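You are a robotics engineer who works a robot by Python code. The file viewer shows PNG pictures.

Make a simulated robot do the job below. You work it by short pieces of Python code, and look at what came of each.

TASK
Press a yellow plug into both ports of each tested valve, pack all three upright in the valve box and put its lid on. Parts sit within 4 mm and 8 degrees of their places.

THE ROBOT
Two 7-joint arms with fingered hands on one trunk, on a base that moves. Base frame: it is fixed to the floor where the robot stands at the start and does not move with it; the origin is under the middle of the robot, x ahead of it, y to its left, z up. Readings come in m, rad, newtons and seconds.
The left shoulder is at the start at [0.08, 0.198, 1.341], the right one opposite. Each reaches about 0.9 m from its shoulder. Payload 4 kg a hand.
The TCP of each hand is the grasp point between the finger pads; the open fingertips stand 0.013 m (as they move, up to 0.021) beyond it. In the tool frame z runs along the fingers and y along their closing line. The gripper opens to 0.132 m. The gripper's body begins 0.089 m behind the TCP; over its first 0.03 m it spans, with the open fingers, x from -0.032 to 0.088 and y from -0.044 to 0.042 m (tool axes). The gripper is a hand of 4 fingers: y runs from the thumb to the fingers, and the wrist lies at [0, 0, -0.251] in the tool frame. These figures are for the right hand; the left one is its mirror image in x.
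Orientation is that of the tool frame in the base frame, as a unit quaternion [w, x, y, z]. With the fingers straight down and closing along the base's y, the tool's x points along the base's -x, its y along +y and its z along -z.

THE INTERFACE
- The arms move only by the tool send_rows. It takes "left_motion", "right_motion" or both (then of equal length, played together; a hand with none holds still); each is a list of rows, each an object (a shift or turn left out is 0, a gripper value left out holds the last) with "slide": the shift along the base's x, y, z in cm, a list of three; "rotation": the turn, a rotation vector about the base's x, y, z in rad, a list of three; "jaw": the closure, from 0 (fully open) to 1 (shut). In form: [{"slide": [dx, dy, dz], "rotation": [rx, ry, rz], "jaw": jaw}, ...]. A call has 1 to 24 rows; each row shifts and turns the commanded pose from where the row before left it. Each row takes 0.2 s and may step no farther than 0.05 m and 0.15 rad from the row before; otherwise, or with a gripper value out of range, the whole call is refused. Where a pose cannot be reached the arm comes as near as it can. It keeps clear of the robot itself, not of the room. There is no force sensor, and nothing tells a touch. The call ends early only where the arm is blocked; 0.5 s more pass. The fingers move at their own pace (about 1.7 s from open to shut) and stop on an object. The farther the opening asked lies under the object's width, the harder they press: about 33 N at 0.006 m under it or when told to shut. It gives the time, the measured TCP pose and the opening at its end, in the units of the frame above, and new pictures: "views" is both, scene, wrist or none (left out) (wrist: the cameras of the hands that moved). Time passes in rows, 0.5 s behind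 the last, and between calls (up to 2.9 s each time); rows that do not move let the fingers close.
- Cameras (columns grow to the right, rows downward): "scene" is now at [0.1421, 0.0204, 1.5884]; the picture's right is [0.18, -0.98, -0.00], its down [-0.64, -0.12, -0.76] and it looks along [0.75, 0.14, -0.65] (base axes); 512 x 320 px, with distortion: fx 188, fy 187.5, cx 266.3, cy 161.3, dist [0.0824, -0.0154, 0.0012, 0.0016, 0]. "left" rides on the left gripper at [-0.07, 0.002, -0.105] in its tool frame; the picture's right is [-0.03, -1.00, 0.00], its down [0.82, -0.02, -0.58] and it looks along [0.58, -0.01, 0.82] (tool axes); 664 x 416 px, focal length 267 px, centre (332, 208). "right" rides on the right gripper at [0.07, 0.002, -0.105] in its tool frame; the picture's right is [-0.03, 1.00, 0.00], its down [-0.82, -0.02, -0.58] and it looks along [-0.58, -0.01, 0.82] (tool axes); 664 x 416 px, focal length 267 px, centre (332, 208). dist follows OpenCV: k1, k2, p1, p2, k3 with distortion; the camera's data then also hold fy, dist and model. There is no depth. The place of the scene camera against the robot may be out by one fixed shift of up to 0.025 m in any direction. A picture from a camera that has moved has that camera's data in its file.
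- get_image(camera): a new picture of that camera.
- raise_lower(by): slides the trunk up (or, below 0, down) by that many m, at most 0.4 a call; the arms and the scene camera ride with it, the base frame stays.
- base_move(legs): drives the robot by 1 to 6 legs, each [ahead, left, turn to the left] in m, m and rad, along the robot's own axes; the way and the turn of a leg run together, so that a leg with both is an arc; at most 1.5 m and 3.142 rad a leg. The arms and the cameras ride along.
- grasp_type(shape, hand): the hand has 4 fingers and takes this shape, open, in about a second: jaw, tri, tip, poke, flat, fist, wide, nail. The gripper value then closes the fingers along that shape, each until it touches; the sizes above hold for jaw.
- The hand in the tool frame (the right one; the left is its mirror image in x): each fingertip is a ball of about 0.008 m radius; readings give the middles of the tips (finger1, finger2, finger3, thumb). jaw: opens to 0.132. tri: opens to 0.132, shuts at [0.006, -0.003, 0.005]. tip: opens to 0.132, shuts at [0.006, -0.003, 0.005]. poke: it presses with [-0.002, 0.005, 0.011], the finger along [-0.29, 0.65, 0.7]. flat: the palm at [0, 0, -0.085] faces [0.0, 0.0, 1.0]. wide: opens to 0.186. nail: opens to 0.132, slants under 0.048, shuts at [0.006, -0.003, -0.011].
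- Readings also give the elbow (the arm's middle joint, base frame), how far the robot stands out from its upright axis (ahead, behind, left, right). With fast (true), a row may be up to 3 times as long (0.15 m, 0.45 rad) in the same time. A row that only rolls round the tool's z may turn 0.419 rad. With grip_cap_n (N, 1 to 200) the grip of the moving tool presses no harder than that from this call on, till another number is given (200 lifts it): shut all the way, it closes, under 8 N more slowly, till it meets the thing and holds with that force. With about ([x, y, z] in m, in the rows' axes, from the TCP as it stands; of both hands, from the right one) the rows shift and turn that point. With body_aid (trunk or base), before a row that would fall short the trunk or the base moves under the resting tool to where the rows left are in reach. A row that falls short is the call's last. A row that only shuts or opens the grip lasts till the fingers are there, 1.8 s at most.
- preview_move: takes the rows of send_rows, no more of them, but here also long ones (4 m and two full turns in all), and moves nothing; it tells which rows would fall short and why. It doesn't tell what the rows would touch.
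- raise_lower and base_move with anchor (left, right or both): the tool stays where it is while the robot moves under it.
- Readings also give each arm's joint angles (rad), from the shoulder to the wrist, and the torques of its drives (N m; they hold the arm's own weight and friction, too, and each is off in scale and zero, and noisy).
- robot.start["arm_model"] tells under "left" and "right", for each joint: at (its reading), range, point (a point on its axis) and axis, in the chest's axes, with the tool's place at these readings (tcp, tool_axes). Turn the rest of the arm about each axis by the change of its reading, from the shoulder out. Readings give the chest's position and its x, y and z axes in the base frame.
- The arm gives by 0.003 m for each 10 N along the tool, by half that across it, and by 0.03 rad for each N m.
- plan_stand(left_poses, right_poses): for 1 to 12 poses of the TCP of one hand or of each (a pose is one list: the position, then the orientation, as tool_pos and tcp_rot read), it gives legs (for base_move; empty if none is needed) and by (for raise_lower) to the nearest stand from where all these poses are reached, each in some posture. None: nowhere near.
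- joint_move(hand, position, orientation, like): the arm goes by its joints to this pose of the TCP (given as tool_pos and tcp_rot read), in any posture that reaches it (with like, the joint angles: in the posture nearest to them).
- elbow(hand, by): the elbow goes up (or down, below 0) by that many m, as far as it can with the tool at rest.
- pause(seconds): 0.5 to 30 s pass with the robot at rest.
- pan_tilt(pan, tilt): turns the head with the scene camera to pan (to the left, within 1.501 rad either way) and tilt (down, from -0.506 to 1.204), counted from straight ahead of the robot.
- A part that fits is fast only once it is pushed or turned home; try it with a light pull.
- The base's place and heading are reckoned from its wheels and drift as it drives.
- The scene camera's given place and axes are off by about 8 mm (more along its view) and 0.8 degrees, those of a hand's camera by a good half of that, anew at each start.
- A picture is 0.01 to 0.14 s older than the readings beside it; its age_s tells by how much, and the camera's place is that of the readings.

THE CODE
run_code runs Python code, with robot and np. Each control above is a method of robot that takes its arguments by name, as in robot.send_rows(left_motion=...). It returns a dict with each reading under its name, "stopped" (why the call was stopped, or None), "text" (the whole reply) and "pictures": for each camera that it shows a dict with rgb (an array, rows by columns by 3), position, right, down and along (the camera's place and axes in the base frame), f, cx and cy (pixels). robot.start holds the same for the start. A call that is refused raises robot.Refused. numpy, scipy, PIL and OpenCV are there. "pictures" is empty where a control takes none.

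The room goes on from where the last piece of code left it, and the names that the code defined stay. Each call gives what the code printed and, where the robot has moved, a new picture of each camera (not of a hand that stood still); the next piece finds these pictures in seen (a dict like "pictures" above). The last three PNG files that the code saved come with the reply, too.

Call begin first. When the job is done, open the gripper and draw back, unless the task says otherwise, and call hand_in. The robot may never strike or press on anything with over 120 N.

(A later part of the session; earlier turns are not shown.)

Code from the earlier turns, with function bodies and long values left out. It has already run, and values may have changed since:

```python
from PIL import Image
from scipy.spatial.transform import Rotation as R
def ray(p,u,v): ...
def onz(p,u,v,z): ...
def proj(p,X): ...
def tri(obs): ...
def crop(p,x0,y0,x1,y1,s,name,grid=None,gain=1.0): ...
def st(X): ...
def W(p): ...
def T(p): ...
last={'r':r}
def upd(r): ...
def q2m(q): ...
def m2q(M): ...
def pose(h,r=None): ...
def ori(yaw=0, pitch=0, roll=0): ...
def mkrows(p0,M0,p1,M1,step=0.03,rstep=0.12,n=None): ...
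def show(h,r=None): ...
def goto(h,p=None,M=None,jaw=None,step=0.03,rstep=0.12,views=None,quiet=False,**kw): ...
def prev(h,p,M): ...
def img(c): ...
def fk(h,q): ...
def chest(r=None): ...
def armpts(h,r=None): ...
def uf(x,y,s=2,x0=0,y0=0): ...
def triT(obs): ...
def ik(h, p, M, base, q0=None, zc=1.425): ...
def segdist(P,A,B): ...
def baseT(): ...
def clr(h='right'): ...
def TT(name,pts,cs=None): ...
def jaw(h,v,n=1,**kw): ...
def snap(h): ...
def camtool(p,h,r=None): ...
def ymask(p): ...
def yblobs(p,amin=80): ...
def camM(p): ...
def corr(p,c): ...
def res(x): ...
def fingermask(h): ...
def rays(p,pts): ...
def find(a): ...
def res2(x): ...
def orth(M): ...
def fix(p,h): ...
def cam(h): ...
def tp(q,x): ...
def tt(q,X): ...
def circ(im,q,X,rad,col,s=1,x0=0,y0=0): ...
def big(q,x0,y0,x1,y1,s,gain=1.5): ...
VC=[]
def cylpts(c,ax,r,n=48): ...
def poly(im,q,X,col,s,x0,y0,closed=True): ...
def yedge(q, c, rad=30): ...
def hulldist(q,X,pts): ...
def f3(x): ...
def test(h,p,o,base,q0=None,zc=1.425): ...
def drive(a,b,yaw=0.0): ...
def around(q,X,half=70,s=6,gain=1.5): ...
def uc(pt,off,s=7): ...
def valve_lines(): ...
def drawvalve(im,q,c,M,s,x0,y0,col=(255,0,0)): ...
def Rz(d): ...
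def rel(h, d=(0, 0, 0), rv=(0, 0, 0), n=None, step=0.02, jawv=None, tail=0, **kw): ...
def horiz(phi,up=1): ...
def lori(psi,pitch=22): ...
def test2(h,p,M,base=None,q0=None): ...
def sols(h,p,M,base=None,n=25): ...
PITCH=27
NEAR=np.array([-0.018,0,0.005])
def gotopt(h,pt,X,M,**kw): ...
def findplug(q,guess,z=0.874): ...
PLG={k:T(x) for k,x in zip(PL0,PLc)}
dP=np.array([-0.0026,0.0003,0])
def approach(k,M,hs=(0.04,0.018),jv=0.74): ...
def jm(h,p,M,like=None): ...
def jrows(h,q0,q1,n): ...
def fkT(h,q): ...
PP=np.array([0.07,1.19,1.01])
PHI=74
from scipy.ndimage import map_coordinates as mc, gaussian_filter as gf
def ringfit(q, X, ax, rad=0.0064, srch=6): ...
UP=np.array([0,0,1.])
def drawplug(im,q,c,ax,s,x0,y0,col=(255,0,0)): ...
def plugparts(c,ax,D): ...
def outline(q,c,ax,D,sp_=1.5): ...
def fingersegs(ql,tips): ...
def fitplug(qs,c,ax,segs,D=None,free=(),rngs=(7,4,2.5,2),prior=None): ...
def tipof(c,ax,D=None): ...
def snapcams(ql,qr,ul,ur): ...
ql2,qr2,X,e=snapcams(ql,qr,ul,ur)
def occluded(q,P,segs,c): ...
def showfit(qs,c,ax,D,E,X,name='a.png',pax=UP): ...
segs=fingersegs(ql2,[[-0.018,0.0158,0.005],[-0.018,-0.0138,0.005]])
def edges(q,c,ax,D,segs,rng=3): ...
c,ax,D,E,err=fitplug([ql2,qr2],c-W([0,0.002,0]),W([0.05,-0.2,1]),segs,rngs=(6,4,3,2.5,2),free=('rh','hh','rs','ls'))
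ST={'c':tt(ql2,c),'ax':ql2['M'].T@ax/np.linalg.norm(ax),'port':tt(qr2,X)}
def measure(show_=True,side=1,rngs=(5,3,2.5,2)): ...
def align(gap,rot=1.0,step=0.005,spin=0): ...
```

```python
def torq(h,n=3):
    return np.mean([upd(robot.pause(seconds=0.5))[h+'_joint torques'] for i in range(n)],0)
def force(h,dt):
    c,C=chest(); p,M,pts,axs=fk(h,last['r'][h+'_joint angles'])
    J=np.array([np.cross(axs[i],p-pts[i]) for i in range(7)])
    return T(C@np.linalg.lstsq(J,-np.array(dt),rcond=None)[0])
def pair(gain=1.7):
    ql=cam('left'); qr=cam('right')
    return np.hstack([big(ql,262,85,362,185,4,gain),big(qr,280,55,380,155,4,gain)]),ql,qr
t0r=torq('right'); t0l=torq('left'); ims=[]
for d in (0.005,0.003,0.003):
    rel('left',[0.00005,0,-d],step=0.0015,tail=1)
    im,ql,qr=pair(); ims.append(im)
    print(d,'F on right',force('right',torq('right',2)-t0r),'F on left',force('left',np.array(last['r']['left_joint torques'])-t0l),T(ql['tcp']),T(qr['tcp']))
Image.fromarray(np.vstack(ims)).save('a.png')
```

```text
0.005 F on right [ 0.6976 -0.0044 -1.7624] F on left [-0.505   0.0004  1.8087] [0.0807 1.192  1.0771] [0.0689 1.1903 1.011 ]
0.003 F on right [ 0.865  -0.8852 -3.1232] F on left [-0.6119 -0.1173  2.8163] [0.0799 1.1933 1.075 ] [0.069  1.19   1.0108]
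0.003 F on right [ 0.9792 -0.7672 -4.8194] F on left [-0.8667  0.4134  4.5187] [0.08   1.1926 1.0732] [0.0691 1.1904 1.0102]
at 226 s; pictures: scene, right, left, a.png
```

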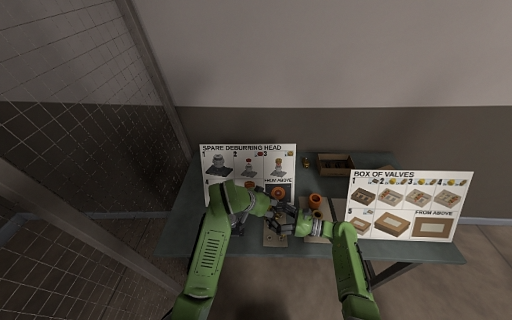

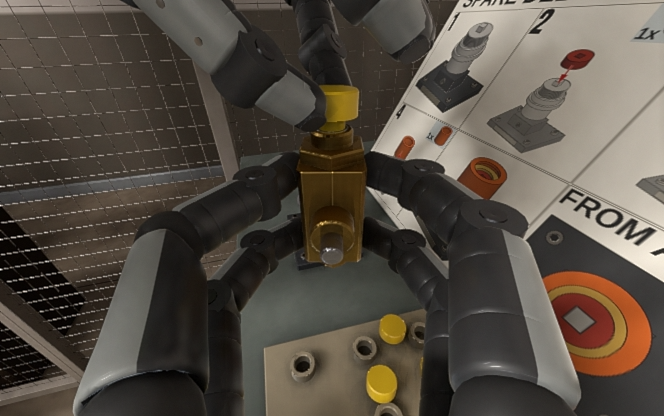

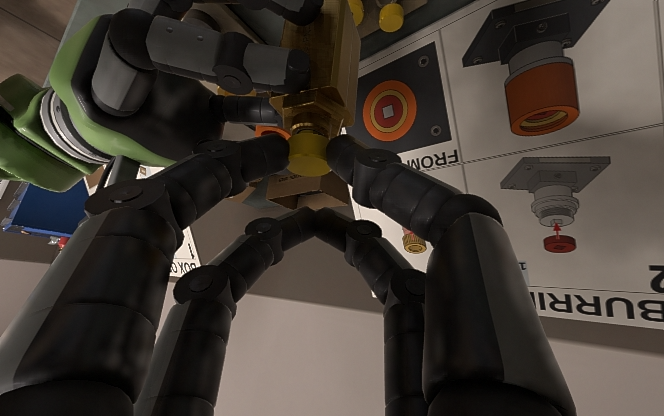

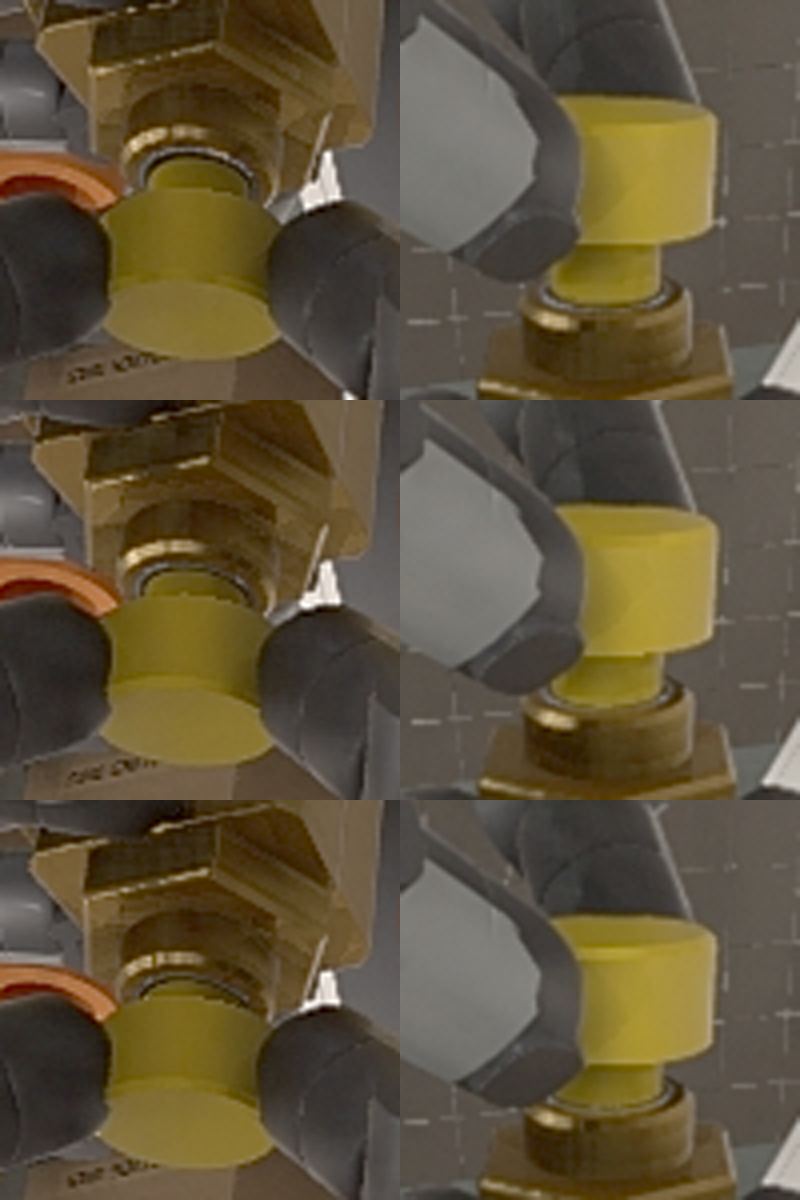

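```python
ims=[]
for d in (0.003,0.003,0.003):
    rel('left',[0,0,-d],step=0.0015,tail=1)
    im,ql,qr=pair(); ims.append(im)
    print(d,'F on right',force('right',torq('right',2)-t0r),'F on left',force('left',np.array(last['r']['left_joint torques'])-t0l),T(ql['tcp']),T(qr['tcp']))
print(last['r']['left_fingertips'])
Image.fromarray(np.vstack(ims)).save('a.png')
```

```text
0.003 F on right [ 1.7995 -0.6215 -8.0742] F on left [ 0.3018 -0.949   6.2738] [0.0796 1.1936 1.0712] [0.0691 1.1906 1.0097]
0.003 F on right [ 1.685  -1.1147 -7.2914] F on left [ 0.0765 -0.7721  5.7723] [0.0811 1.1938 1.0676] [0.0693 1.1905 1.0101]
0.003 F on right [  1.6452  -1.3827 -10.7745] F on left [ 0.6468 -0.9753  8.766 ] [0.0809 1.1936 1.0664] [0.0695 1.1902 1.0093]
[[-0.0181, 0.0167, 0.005], [0.0182, 0.0034, 0.0055], [0.0177, -0.0059, 0.0052], [-0.0184, -0.0123, 0.0044]]
at 232 s; pictures: scene, right, left, a.png
```

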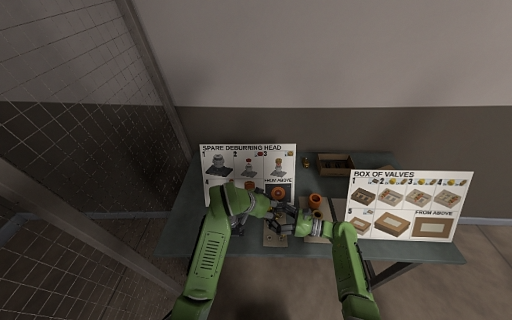

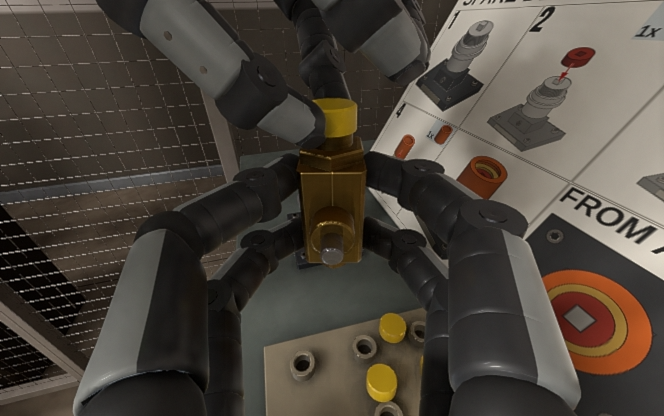

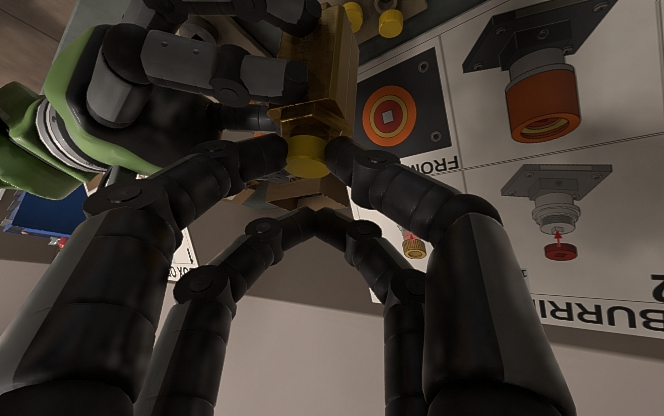

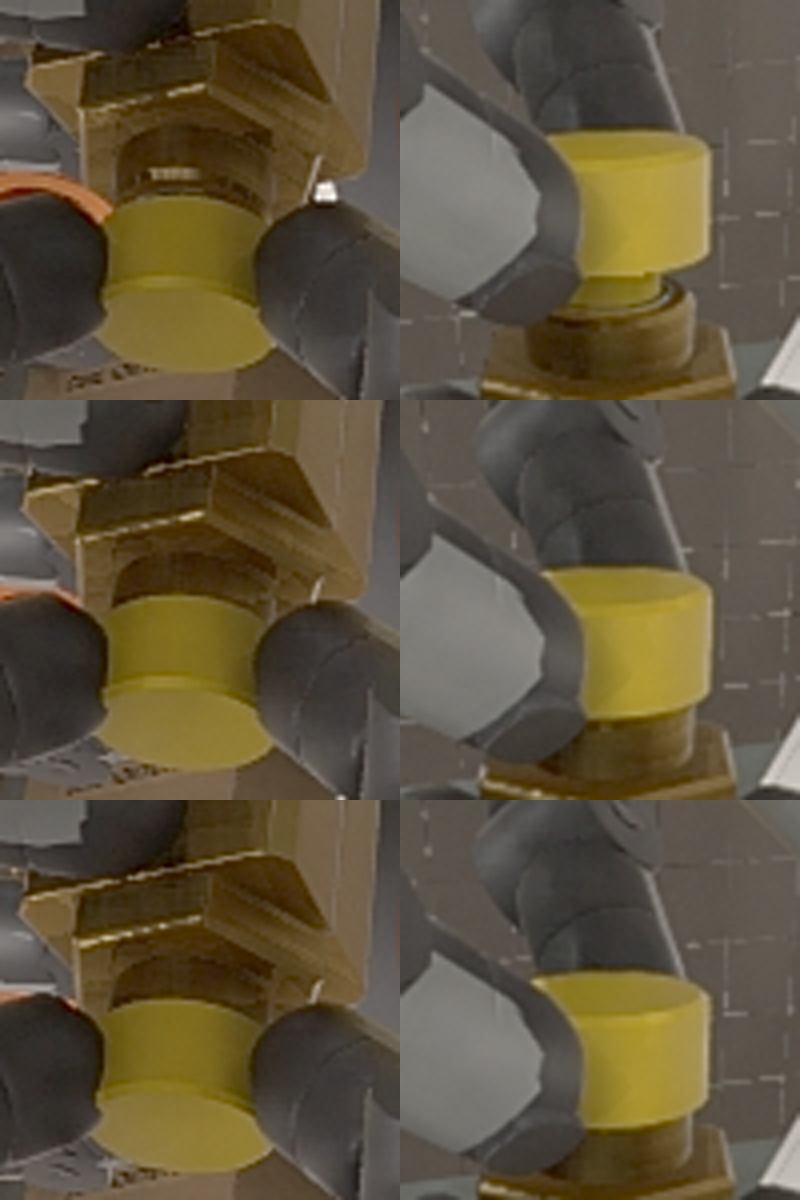

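```python
ims=[]
for d in (0.002,-0.008,-0.003):
    rel('left',[0,0,-d],step=0.002,tail=1)
    im,ql,qr=pair(); ims.append(im)
    print(d,'F on right',force('right',torq('right',2)-t0r),'F on left',force('left',np.array(last['r']['left_joint torques'])-t0l),T(ql['tcp']),T(qr['tcp']))
Image.fromarray(np.vstack(ims)).save('a.png')
```

```text
0.002 F on right [  1.1566  -1.142  -12.523 ] F on left [ 1.1424 -1.0944 10.3223] [0.0798 1.1933 1.0637] [0.0694 1.1901 1.0091]
-0.008 F on right [ 0.9717 -1.0701 -4.0007] F on left [ 1.0442 -0.4244  2.8985] [0.0807 1.193  1.068 ] [0.0703 1.1883 1.0112]
-0.003 F on right [ 1.5173  1.3542 -0.2325] F on left [-0.7116 -1.6829 -0.1811] [0.0814 1.1945 1.0696] [0.0697 1.1891 1.0118]
at 238 s; pictures: scene, left, a.png
```

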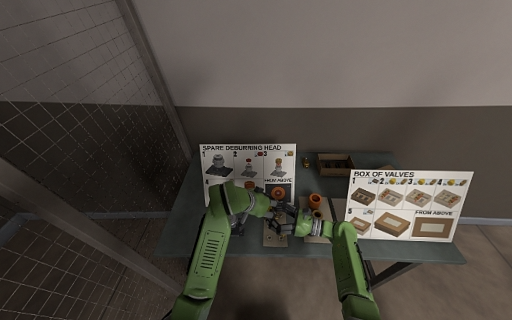

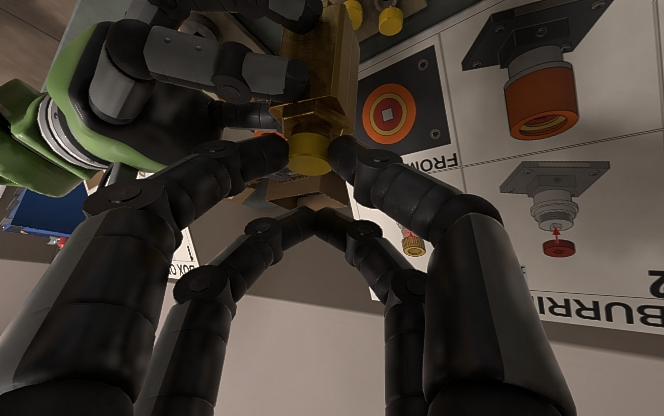

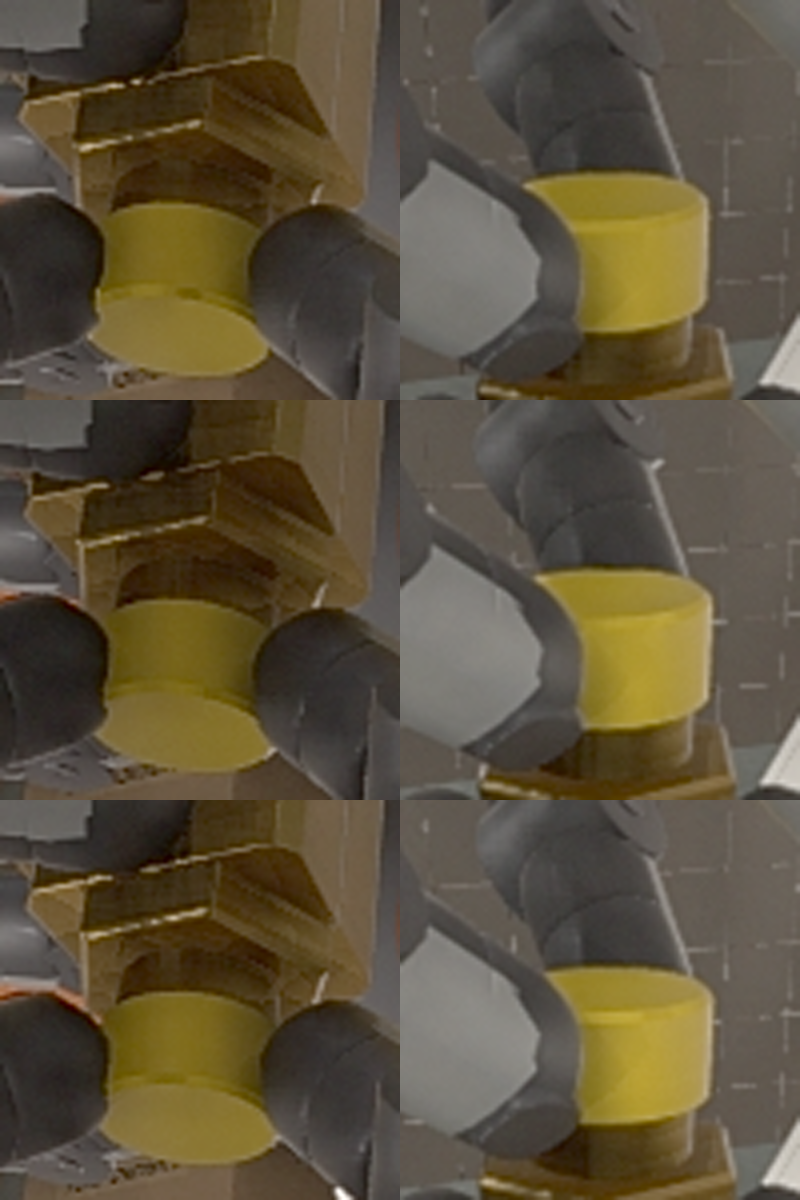

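```python
ims=[]
for d in (-0.003,0.003):
    rel('left',[0,0,-d],step=0.002,tail=1)
    im,ql,qr=pair(); ims.append(im)
    print(d,'F on right',force('right',torq('right',2)-t0r),'F on left',force('left',np.array(last['r']['left_joint torques'])-t0l))
jaw('left',0.68,2)
rel('left',[0,0,0.012],step=0.006,tail=1)
im,ql,qr=pair(); ims.append(im)
Image.fromarray(np.vstack(ims)).save('a.png')
c,ax,D,E,err=fitplug([ql,qr],tp(qr,ST['port']+[0.005,0,0]),qr['M'][:,0],[],rngs=(4,3,2.5))
print(err,tt(qr,c),qr['M'].T@ax, ST['port'])
```

```text
-0.003 F on right [-0.1871  0.0001  4.9309] F on left [-0.7555  0.2147 -4.3055]
0.003 F on right [0.5471 0.6731 0.0198] F on left [-0.5487 -0.5633  0.1694]
0.20985946721638982 [0.0428 0.0009 0.0065] [0.9979 0.0629 0.0177] [ 0.0372 -0.0001  0.007 ]
at 244 s; pictures: scene, right, left, a.png
```

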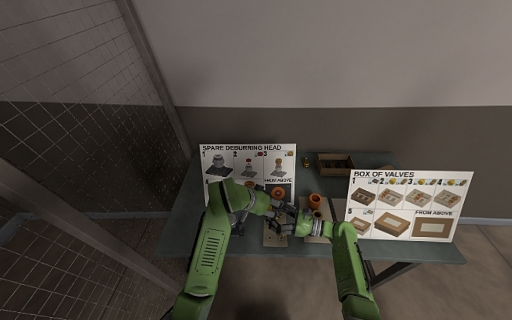

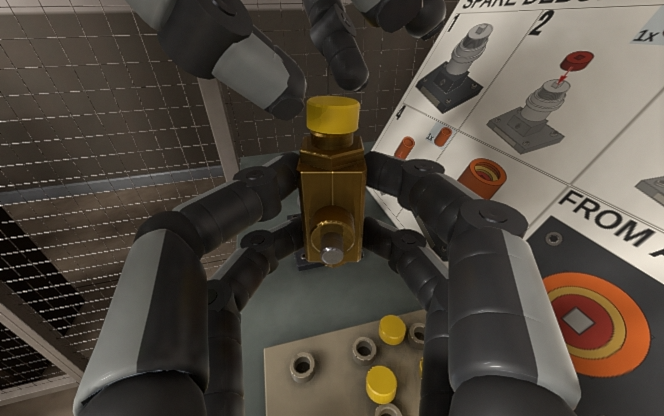

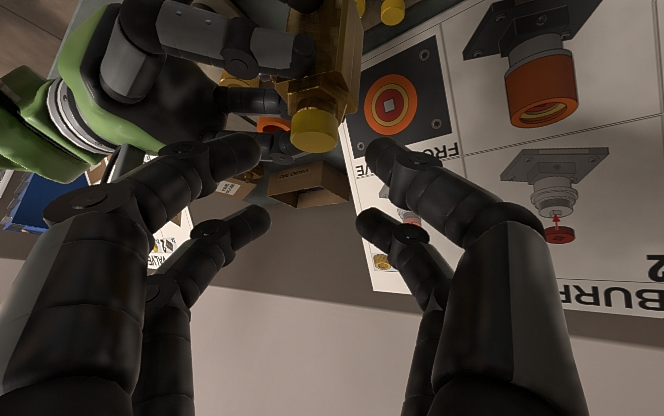

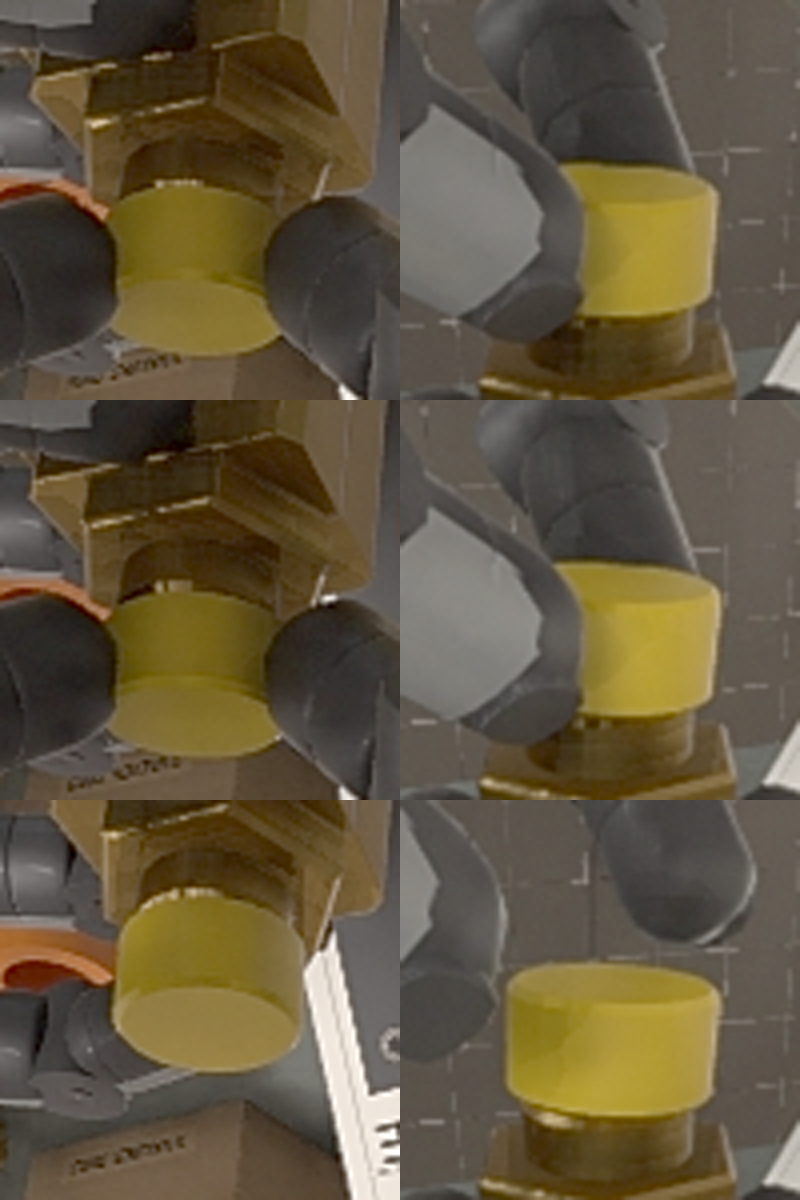

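```python
def fr(n=1): return force('right',torq('right',n)-t0r)
def presstop(cw,pax,Fmax=13,maxd=0.024):
    global t0r
    ql=cam('left'); n=tp(ql,NEAR)
    rel('left',T(cw+pax*0.020-n),step=0.006,tail=1)
    jaw('left',1.0,2,grip_cap_n=33)
    t0r=torq('right',2); tot=0; d=0.007
    while tot<maxd:
        rel('left',T(-pax*d),step=0.002,tail=1); tot+=d; F=fr(); f=-F@T(pax); print(round(tot,4),F.round(1))
        if f>Fmax-1.5: break
        d=float(np.clip((Fmax-f)*0.0006,0.0015,0.004))
    im,_,_=pair()
    rel('left',T(pax*(tot+0.003)),step=0.005,tail=1)
    return im
im1=presstop(c,qr['M'][:,0])
im2,ql,qr=pair()
Image.fromarray(np.vstack([im1,im2])).save('a.png')
c,ax,D,E,err=fitplug([qr],tp(qr,ST['port']+[0.005,0,0]),qr['M'][:,0],[],rngs=(4,3,2.5),prior=(0.0008,0.2))
print(err,tt(qr,c),qr['M'].T@ax, ST['port'])
```

```text
0.007 [-0.1  0.6 -3.2]
0.011 [-1.2  0.8 -6.4]
0.015 [  0.1   1.2 -12.7]
0.11623216350074372 [0.0418 0.0004 0.0073] [ 0.9987 -0.0029 -0.0506] [ 0.0372 -0.0001  0.007 ]
at 254 s; pictures: scene, left, a.png
```

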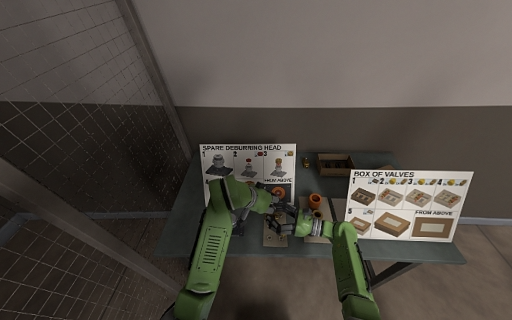

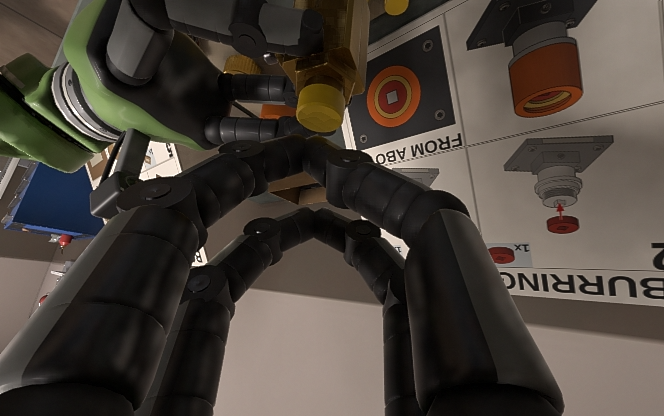

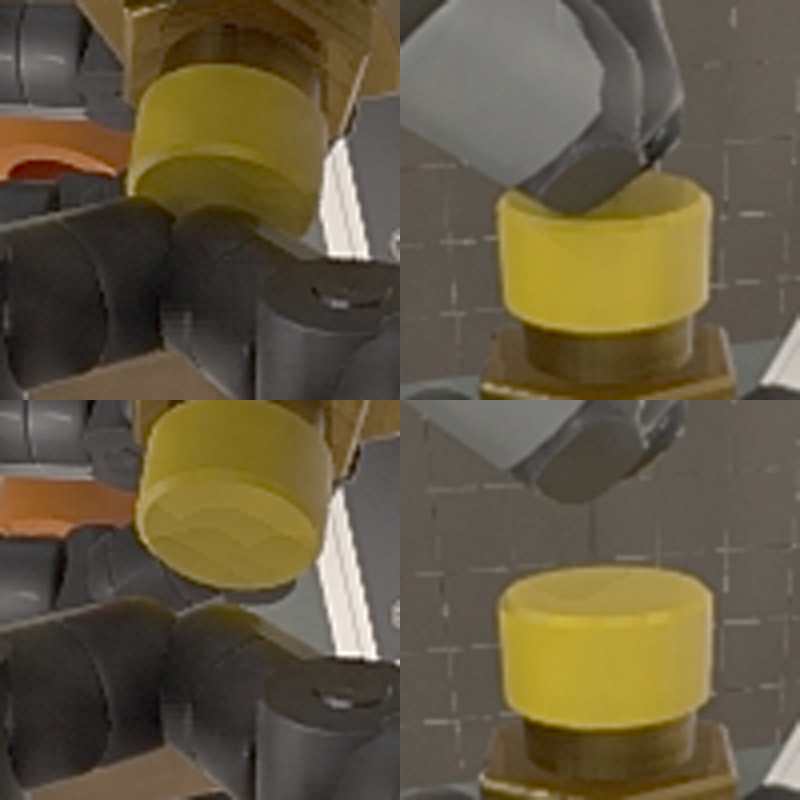

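```python
rel('left',[0,0.02,0.03],step=0.015)
goto('left',[0.06,1.32,1.12],lori(-25,PITCH),jaw=0.6)
print(prev('right',[0.02,1.0,1.09],horiz(PHI,1))[:200])
goto('right',[0.02,1.0,1.09],horiz(PHI,1)); print(armpts('right'))
def bestpsi(k,rem,rng=(-45,45)):
    out=[]
    for psi in range(rng[0],rng[1]+1,5):
        y=np.array([-np.sin(np.radians(psi)),np.cos(np.radians(psi))]); m=9
        for o in rem:
            if o==k: continue
            d=PLG[o][:2]-PLG[k][:2]
            for sg in (-1,1):
                t=np.clip(d@y*sg,0.018,0.036); m=min(m,np.linalg.norm(d-sg*t*y)-0.0105-0.008)
        ms=9
        for sck in SOCK:
            d=sck-PLG[k][:2]
            for sg in (-1,1):
                t=np.clip(d@y*sg,0.016,0.026); ms=min(ms,np.linalg.norm(d-sg*t*y)-0.009)
        out.append((psi,round(m*1000),round(ms*1000)))
    return out
SOCK=[]
for pp in [(340,14),(352,73),(347,143),(343,201),(286,200),(286,141),(285,68)][1:]:
    SOCK.append(T(onz(VC[9],*pp,0.867))[:2]+dP[:2])
print(np.array(SOCK))
REM=['n_r','m_r','m_l','f_r','f_l']
for k in REM: print(k,bestpsi(k,REM))
```

```text
left T [0.0557 1.3202 1.1191] z-axis [ 0.4065 -0.1926 -0.8931] y-axis [-0.4277 -0.9039  0.0003] open 0.0522 q [-0.141, -0.305, 0.834, 1.92, 2.182, 2.648, 0.26] stopped None
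every row is in reach
right fingertips at the last pose, as now bent (base frame): [[0.905, 0.42, 1.108], [0.905, 0.421, 1.072], [0.898, 0.456, 1.072], [0.898, 0.457, 1.109]]
right T [0.02   0.9977 1.0941] z-axis [0.2787 0.9604 0.0041] y-axis [ 0.9604 -0.2787  0.0018] open 0.0239 q [0.733, -0.349, 1.105, 0.695, 2.697, -2.735, 1.045] stopped None
[[-0.3333  1.0135  1.5197]
 [-0.3334  1.0136  1.4196]
 [-0.376   1.0523  1.2619]
 [-0.2713  0.9574  1.1642]
 [-0.2028  0.8951  1.1168]
 [-0.0503  0.7566  1.0917]
 [-0.0309  0.8239  1.0921]
 [ 0.0193  0.9981  1.093 ]]
[[0.0425 1.1923]
 [0.092  1.1914]
 [0.1415 1.1906]
 [0.1419 1.1416]
 [0.0919 1.1434]
 [0.0409 1.1446]]
n_r [(-45, -7, 10), (-40, -5, 12), (-35, -2, 14), (-30, 1, 16), (-25, 4, 15), (-20, 7, 13), (-15, 10, 12), (-10, 13, 11), (-5, 16, 10), (0, 18, 8), (5, 21, 7), (10, 23, 6), (15, 24, 4), (20, 26, 3), (25, 28, 2), (30, 29, 0), (35, 31, -1), (40, 30, -3), (45, 29, -5)]
m_r [(-45, -8, 3), (-40, -10, 2), (-35, -11, 0), (-30, -10, -1), (-25, -8, -3), (-20, -5, -5), (-15, -2, -6), (-10, 1, -8), (-5, 4, -8), (0, 7, -7), (5, 10, -6), (10, 13, -5), (15, 16, -3), (20, 18, -1), (25, 18, 1), (30, 16, 3), (35, 13, 4), (40, 11, 5), (45, 8, 7)]
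m_l [(-45, -8, 6), (-40, -10, 8), (-35, -11, 10), (-30, -10, 12), (-25, -8, 13), (-20, -5, 15), (-15, -2, 16), (-10, 1, 17), (-5, 0, 15), (0, -3, 14), (5, -6, 13), (10, -9, 12), (15, -11, 10), (20, -13, 9), (25, -13, 7), (30, -11, 6), (35, -8, 4), (40, -5, 3), (45, -2, 1)]
f_r [(-45, -16, 9), (-40, -17, 6), (-35, -14, 4), (-30, -11, 2), (-25, -8, 0), (-20, -5, -2), (-15, -2, -3), (-10, 1, -3), (-5, 0, -3), (0, -3, -2), (5, -6, -4), (10, -9, -6), (15, -11, -7), (20, -13, -9), (25, -13, -7), (30, -11, -6), (35, -8, -4), (40, -5, -2), (45, -2, -1)]
f_l [(-45, -16, 8), (-40, -17, 9), (-35, -14, 10), (-30, -11, 11), (-25, -8, 13), (-20, -5, 14), (-15, -2, 14), (-10, 1, 15), (-5, 3, 14), (0, 6, 13), (5, 8, 12), (10, 10, 10), (15, 12, 9), (20, 14, 8), (25, 13, 6), (30, 10, 5), (35, 7, 4), (40, 5, 2), (45, 1, 1)]
at 259 s; pictures: scene, right, left
```

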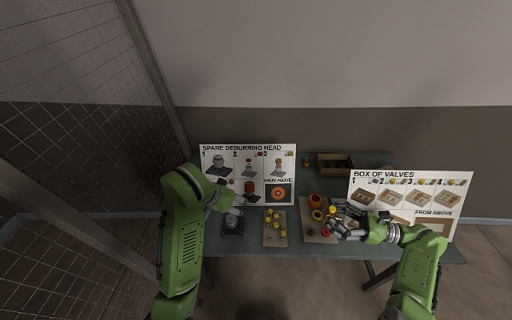

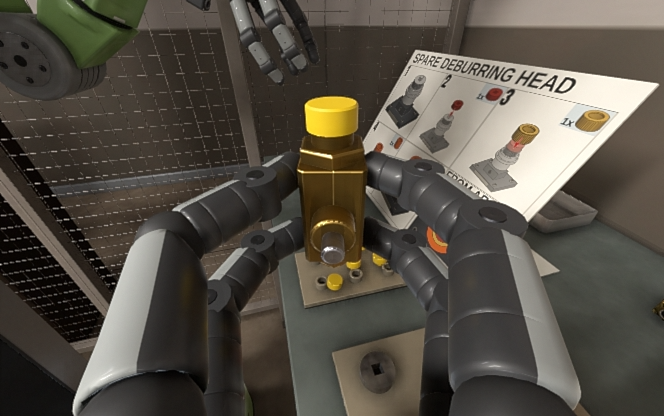

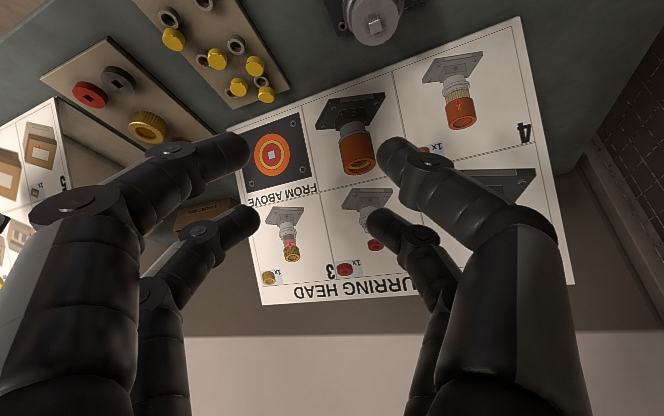

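```python
def pickplug(k,psi,zp=0.8745):
    M=lori(psi,PITCH)
    gotopt('left',NEAR,PLG[k]+[0,0,0.085],M,jaw=0.74,step=0.03)
    q=cam('left'); x,rad,e=findplug(q,PLG[k]); print('far',x,round(rad,4),round(e,2)); PLG[k]=x
    q,x,n=approach(k,M)
    d=np.r_[(0.6*x+0.4*PLG[k])[:2],zp]-n
    rel('left',d,step=0.005,tail=1)
    q1=cam('left'); x1=findplug(q1,PLG[k])[0]; n1=T(tp(q1,NEAR)); print('at grasp',x1,n1)
    return q1,x1,n1
def closeplug(q1):
    r=jaw('left',1.0,4,grip_cap_n=7); print(r['left_fingertips'])
    q2=cam('left')
    rel('left',[0,0,0.024],step=0.006); jaw('left',1.0,2,grip_cap_n=20); q3=cam('left'); print(last['r']['left_fingertips'])
    Image.fromarray(np.hstack([big(q_,240,90,390,240,3,1.8) for q_ in (q1,q2,q3)])).save('a.png')
q1,x1,n1=pickplug('n_r',0)
if np.linalg.norm((x1-n1)[:2])<0.0028 and abs(n1[2]-0.8745)<0.0025: closeplug(q1)
```

```text
left T [0.0742 1.1325 0.9688] z-axis [ 0.4587  0.0032 -0.8886] y-axis [ 0.0042 -1.     -0.0015] open 0.0345 q [-0.759, 0.103, 0.216, 1.656, 2.168, 1.976, 1.616] stopped None
far [0.0583 1.1337 0.874 ] 0.011 0.33
left T [0.0708 1.1353 0.9273] z-axis [ 0.4489  0.0013 -0.8936] y-axis [ 0.0031 -1.      0.0001] open 0.0345 q [-0.754, 0.106, 0.15, 1.6, 2.25, 1.827, 1.721] stopped None
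plug [0.0574 1.1328 0.874 ] 0.0108 0.51 pinch [0.0586 1.1341 0.9137] diff [-0.0012 -0.0012 -0.0397]
plug [0.0585 1.1351 0.874 ] 0.0107 0.64 pinch [0.0562 1.1346 0.8924] diff [ 0.0023  0.0005 -0.0184]
at grasp [0.0588 1.1342 0.874 ] [0.0568 1.1365 0.8753]
at 264 s; pictures: scene, left
```

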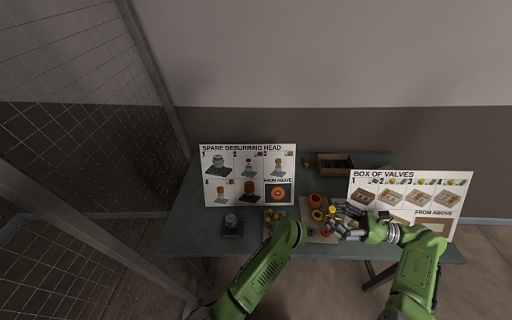

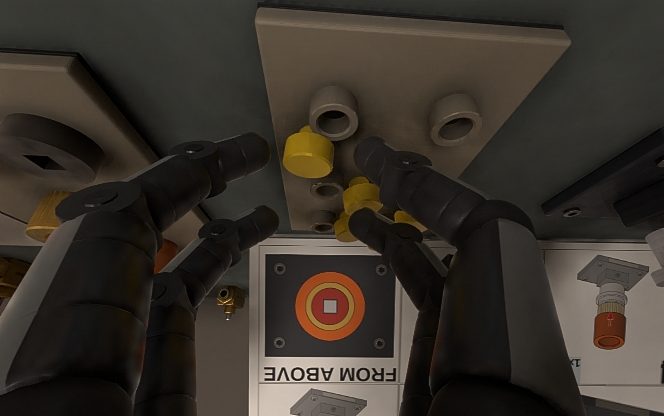

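```python
def plugrel(q,x):
    t=last['r']['left_fingertips']; segs=fingersegs(q,[[-0.018,t[0][1],0.005],[-0.018,t[3][1],0.005],[0.018,t[1][1],0.005],[0.018,t[2][1],0.005]])
    c,ax,D,E,err=fitplug([q],W(x),UP,segs,rngs=(5,3,2.5),prior=(0.002,0.1))
    o=q['position']; c=o+(c-o)*(0.8738-o[2])/(c[2]-o[2])
    return T(c),T(ax),err
print(plugrel(q1,x1))
def fine(k,x1,n1,zp=0.8748):
    for it in range(3):
        q1=cam('left'); x1,ax,err=plugrel(q1,x1); n1=T(tp(q1,NEAR)); d=np.r_[x1[:2],zp]-n1; print('d',d,'ax',ax,round(err,2))
        if np.linalg.norm(d[:2])<0.0012 and abs(d[2])<0.0015: return q1
        rel('left',d*[0.9,0.9,0.5],tail=1)
    return q1
q1=fine('n_r',x1,n1); closeplug(q1)
```

```text
(array([0.0597, 1.1344, 0.8738]), array([ 0.0868, -0.0742,  0.9935]), np.float64(0.08125471591372957))
d [ 0.0028 -0.0021 -0.0005] ax [ 0.0847 -0.0746  0.9936] 0.11
d [-0.0007  0.0004  0.0001] ax [ 0.0824 -0.0656  0.9944] 0.11
[[-0.0182, 0.0189, 0.0056], [0.0183, 0.0069, 0.0059], [0.0177, -0.0066, 0.0059], [-0.0175, -0.0194, 0.0054]]
[[-0.0178, 0.0153, 0.0037], [0.0176, 0.0043, 0.005], [0.018, -0.0048, 0.0045], [-0.0185, -0.016, 0.0052]]
at 269 s; pictures: scene, left, a.png
```

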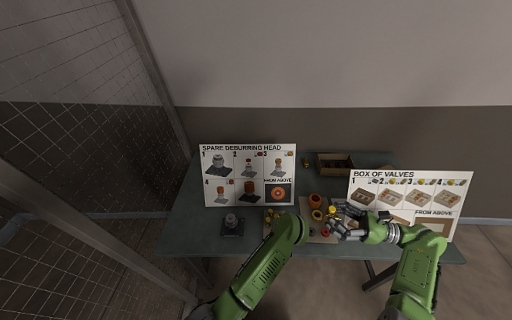

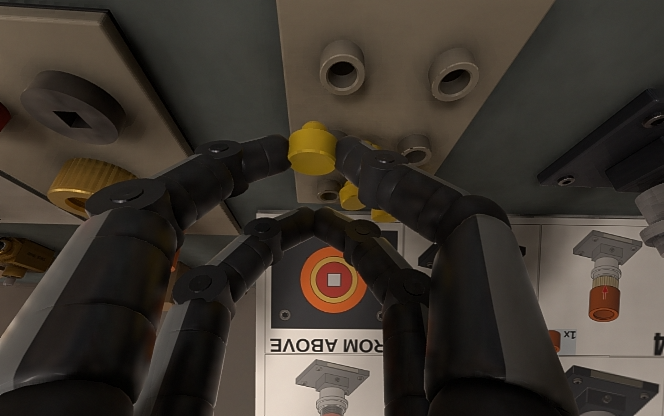

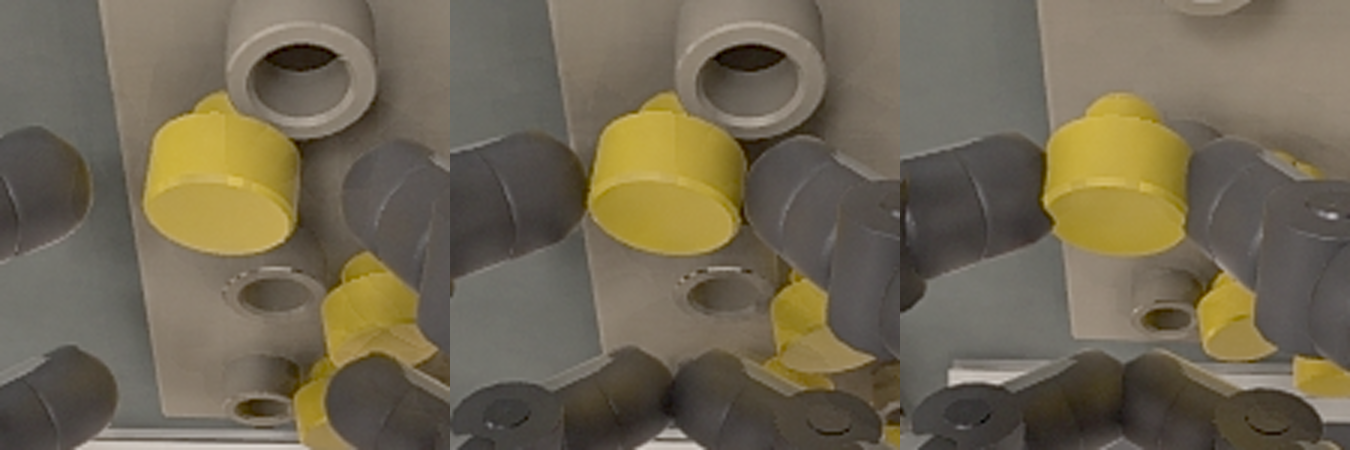

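```python
rel('left',[0,0.03,0.08],step=0.02)
goto('left',[0.06,1.34,1.12],lori(-35,PITCH),step=0.025)
goto('right',PP+[0,0,0.02],horiz(PHI,1))
def roll(h,ang):
    p,M=pose(h); n=int(np.ceil(abs(ang)/0.14)); rows=[{'rotation':[float(x) for x in M[:,2]*ang/n]}]*n
    return rows
for sg in (1,-1): print(sg,robot.preview_move(right_motion=roll('right',sg*np.pi))['text'][:150])
```

```text
left T [0.0606 1.3432 1.1167] z-axis [ 0.3715 -0.2651 -0.8898] y-axis [-0.5774 -0.8164  0.0022] open 0.0105 q [0.009, -0.297, 0.848, 1.871, 2.302, 2.686, 0.0] stopped None
right T [0.0718 1.1871 1.0265] z-axis [ 0.2747  0.9615 -0.0045] y-axis [ 0.9615 -0.2747  0.0024] open 0.0239 q [0.197, -0.358, 0.86, 0.838, 2.152, -1.808, 0.332] stopped None
1 right hand would fall short: row 23 (row 23: joint 4, 7 at its end (1 is at the shoulder); short by 0.001 m and 0.14 rad; another posture of the arm r
-1 every row is in reach
right fingertips at the last pose, as now bent (base frame): [[1.09, 0.501, 1.009], [1.09, 0.5, 1.045], [1.097, 0.465, 1.045], [
at 275 s; pictures: scene, right, left
```

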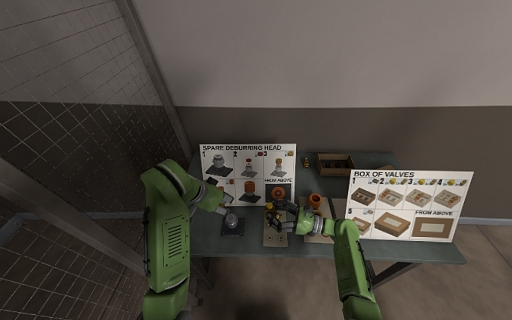

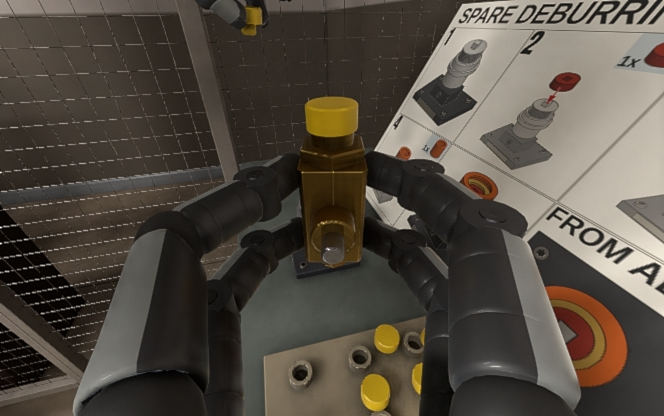

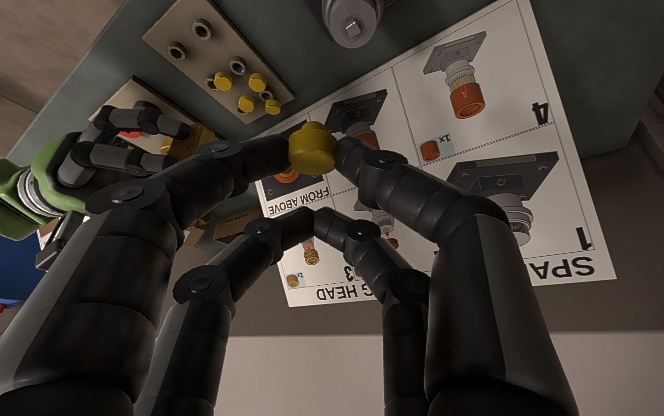

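```python
upd(robot.send_rows(right_motion=roll('right',-np.pi))); show('right')
qr=cam('right'); PB=np.array([-0.0370,0.0,0.0068]); XB=tp(qr,PB)
gotopt('left',NEAR,T(XB)+[0,0,0.05],lori(-45,PITCH),step=0.025)
ql=cam('left'); rel('left',T(XB+UP*(0.0135+0.014)-tp(ql,NEAR)),step=0.008,tail=1)
ql=cam('left'); qr=cam('right')
im1=big(ql,255,60,375,200,6,1.8); im2=big(qr,250,160,410,346,4.5,1.8)
poly(im1,ql,cylpts(XB,UP,0.0064),(0,255,255),6,255,60)
Mv=qr['M']@np.diag([1,-1,-1]); drawvalve(im2,qr,tp(qr,[0.0001,0,0.0068]),Mv,4.5,250,160)
Image.fromarray(np.hstack([im1[:837],im2[:837]])).save('a.png')
```

```text
right T [0.0681 1.1891 1.0276] z-axis [ 0.2774  0.9608 -0.0017] y-axis [-0.9608  0.2774 -0.0027] open 0.0239 q [0.194, -0.197, 0.422, 1.232, 2.138, -1.796, -2.702] stopped None
left T [0.0797 1.1809 1.1279] z-axis [ 0.3217 -0.3176 -0.892 ] y-axis [-0.7062 -0.708  -0.0026] open 0.0106 q [-0.417, -0.03, 0.728, 1.724, 2.257, 2.59, 0.253] stopped None
at 283 s; pictures: scene, right, left, a.png
```

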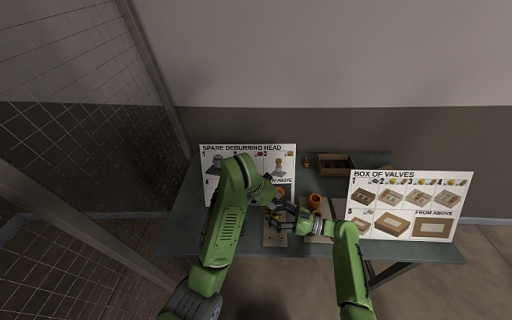

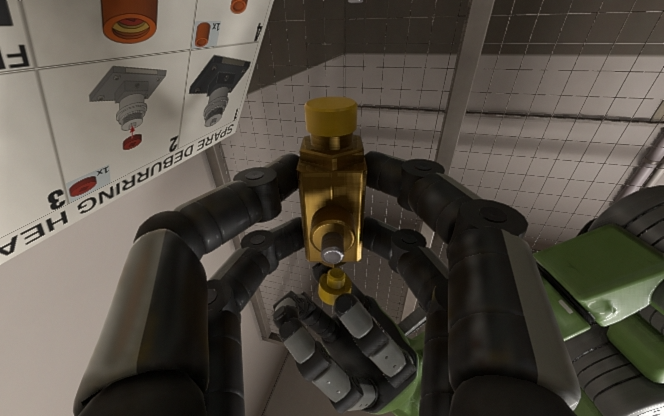

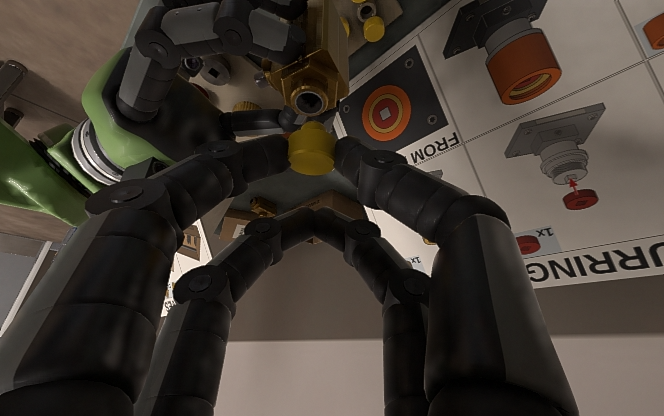

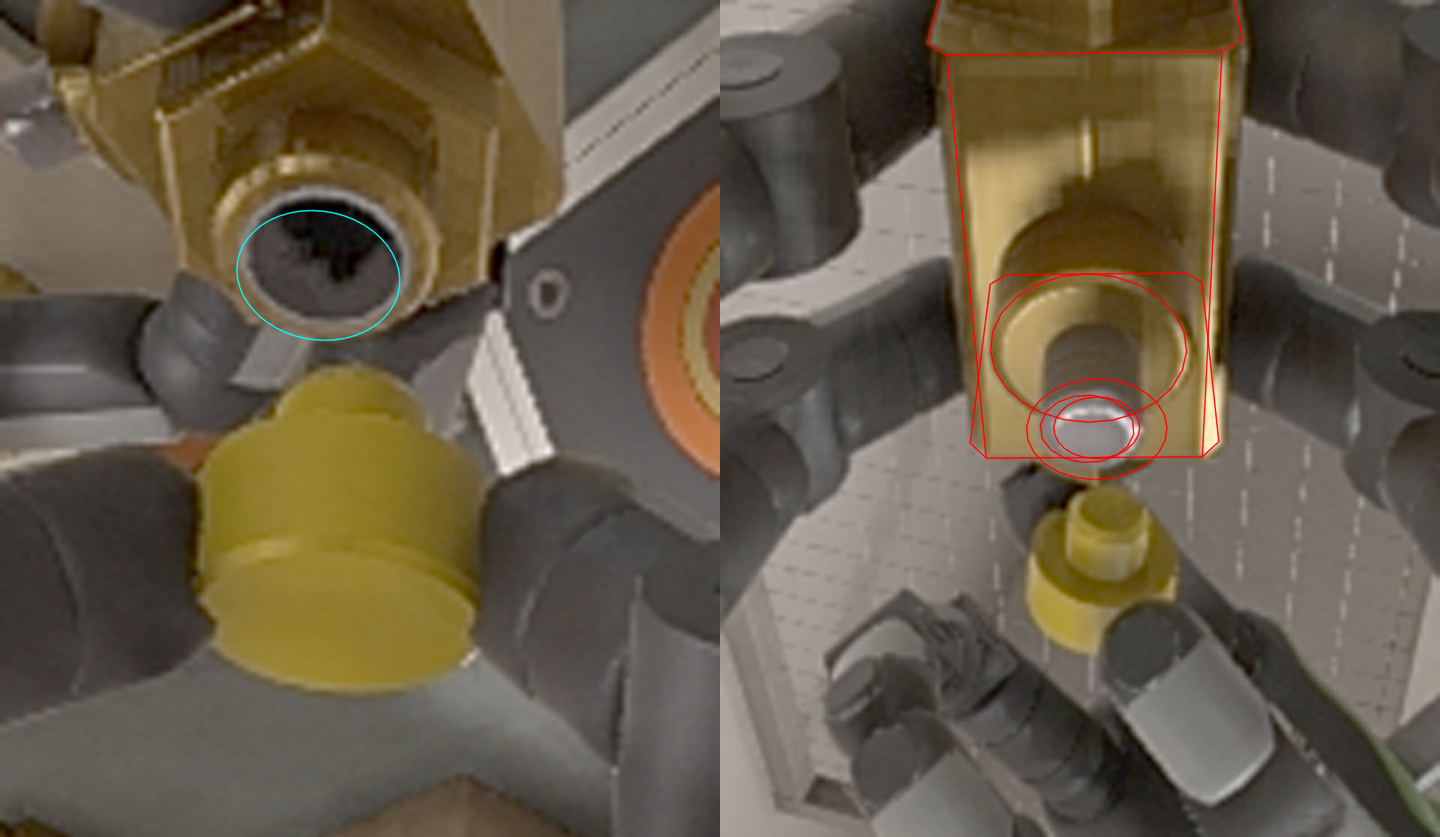

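```python
def measure(show_=True,side=1,rngs=(5,3,2.5,2),useR=True):
    ql=cam('left'); qr=cam('right'); pax=qr['M'][:,0]*side
    g=tp(qr,ST['port'] if side==1 else ST['portB'])
    ul,sl,el=ringfit(ql,g,pax,srch=6)
    if side==1: ur,sr,er=ringfit(qr,g,pax,srch=3)
    else: ur,sr,er=proj(qr,g),1,0
    ql,qr,X,e=snapcams(ql,qr,ul,ur)
    t=last['r']['left_fingertips']; segs=fingersegs(ql,[[-0.018,t[0][1],0.005],[-0.018,t[3][1],0.005]])
    qs=[ql,qr] if useR else [ql]
    c,ax,D,E,err=fitplug(qs,tp(ql,ST['c']),ql['M']@ST['ax'],segs,rngs=rngs,prior=None if useR else (0.0004,0.02)); ax=ax/np.linalg.norm(ax)
    print('ring',round(sl,2),round(el),round(sr,2),round(er),'gap',round(e[0]*2000,1),'port in R',tt(qr,X),'| fit',round(err,2),'c in L',tt(ql,c),'ax in L',ql['M'].T@ax)
    print('tip-port mm',T(tipof(c,ax)-X)*1000,'ax-pax deg',np.degrees(T(ax-pax)))
    ST.update(c=tt(ql,c),ax=ql['M'].T@ax,ql=ql,qr=qr,X=X,cw=c,axw=ax,pax=pax)
    if side==1: ST['port']=tt(qr,X)
    if show_: showfit(qs,c,ax,D,E,X,pax=pax)
ST['portB']=np.array([-0.0370,0.0002,0.0068]); ST['c']=np.array([-0.018,0,0.006]); ST['ax']=np.array([np.sin(np.radians(30)),0,-np.cos(np.radians(30))])
measure(False,-1,rngs=(7,5,3,2.5,2)); align(0.013); measure(True,-1)
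```

```text
ring 1.02 27 1 0 gap 1.7 port in R [-0.0371  0.0002  0.0069] | fit 0.22 c in L [-0.0191  0.0006  0.0042] ax in L [ 0.561   0.039  -0.8269]
tip-port mm [ 0.5286  3.6596 17.4378] ax-pax deg [ 3.162  -6.8556 -0.4943]
ring 1.04 21 1 0 gap 0.7 port in R [-0.0355  0.0002  0.0053] | fit 0.13 c in L [-0.0184  0.001   0.0055] ax in L [ 0.5736  0.0765 -0.8156]
tip-port mm [-1.0648  0.3222 14.9143] ax-pax deg [-0.6281 -2.2268 -0.042 ]
at 284 s; pictures: scene, right, left, a.png
```

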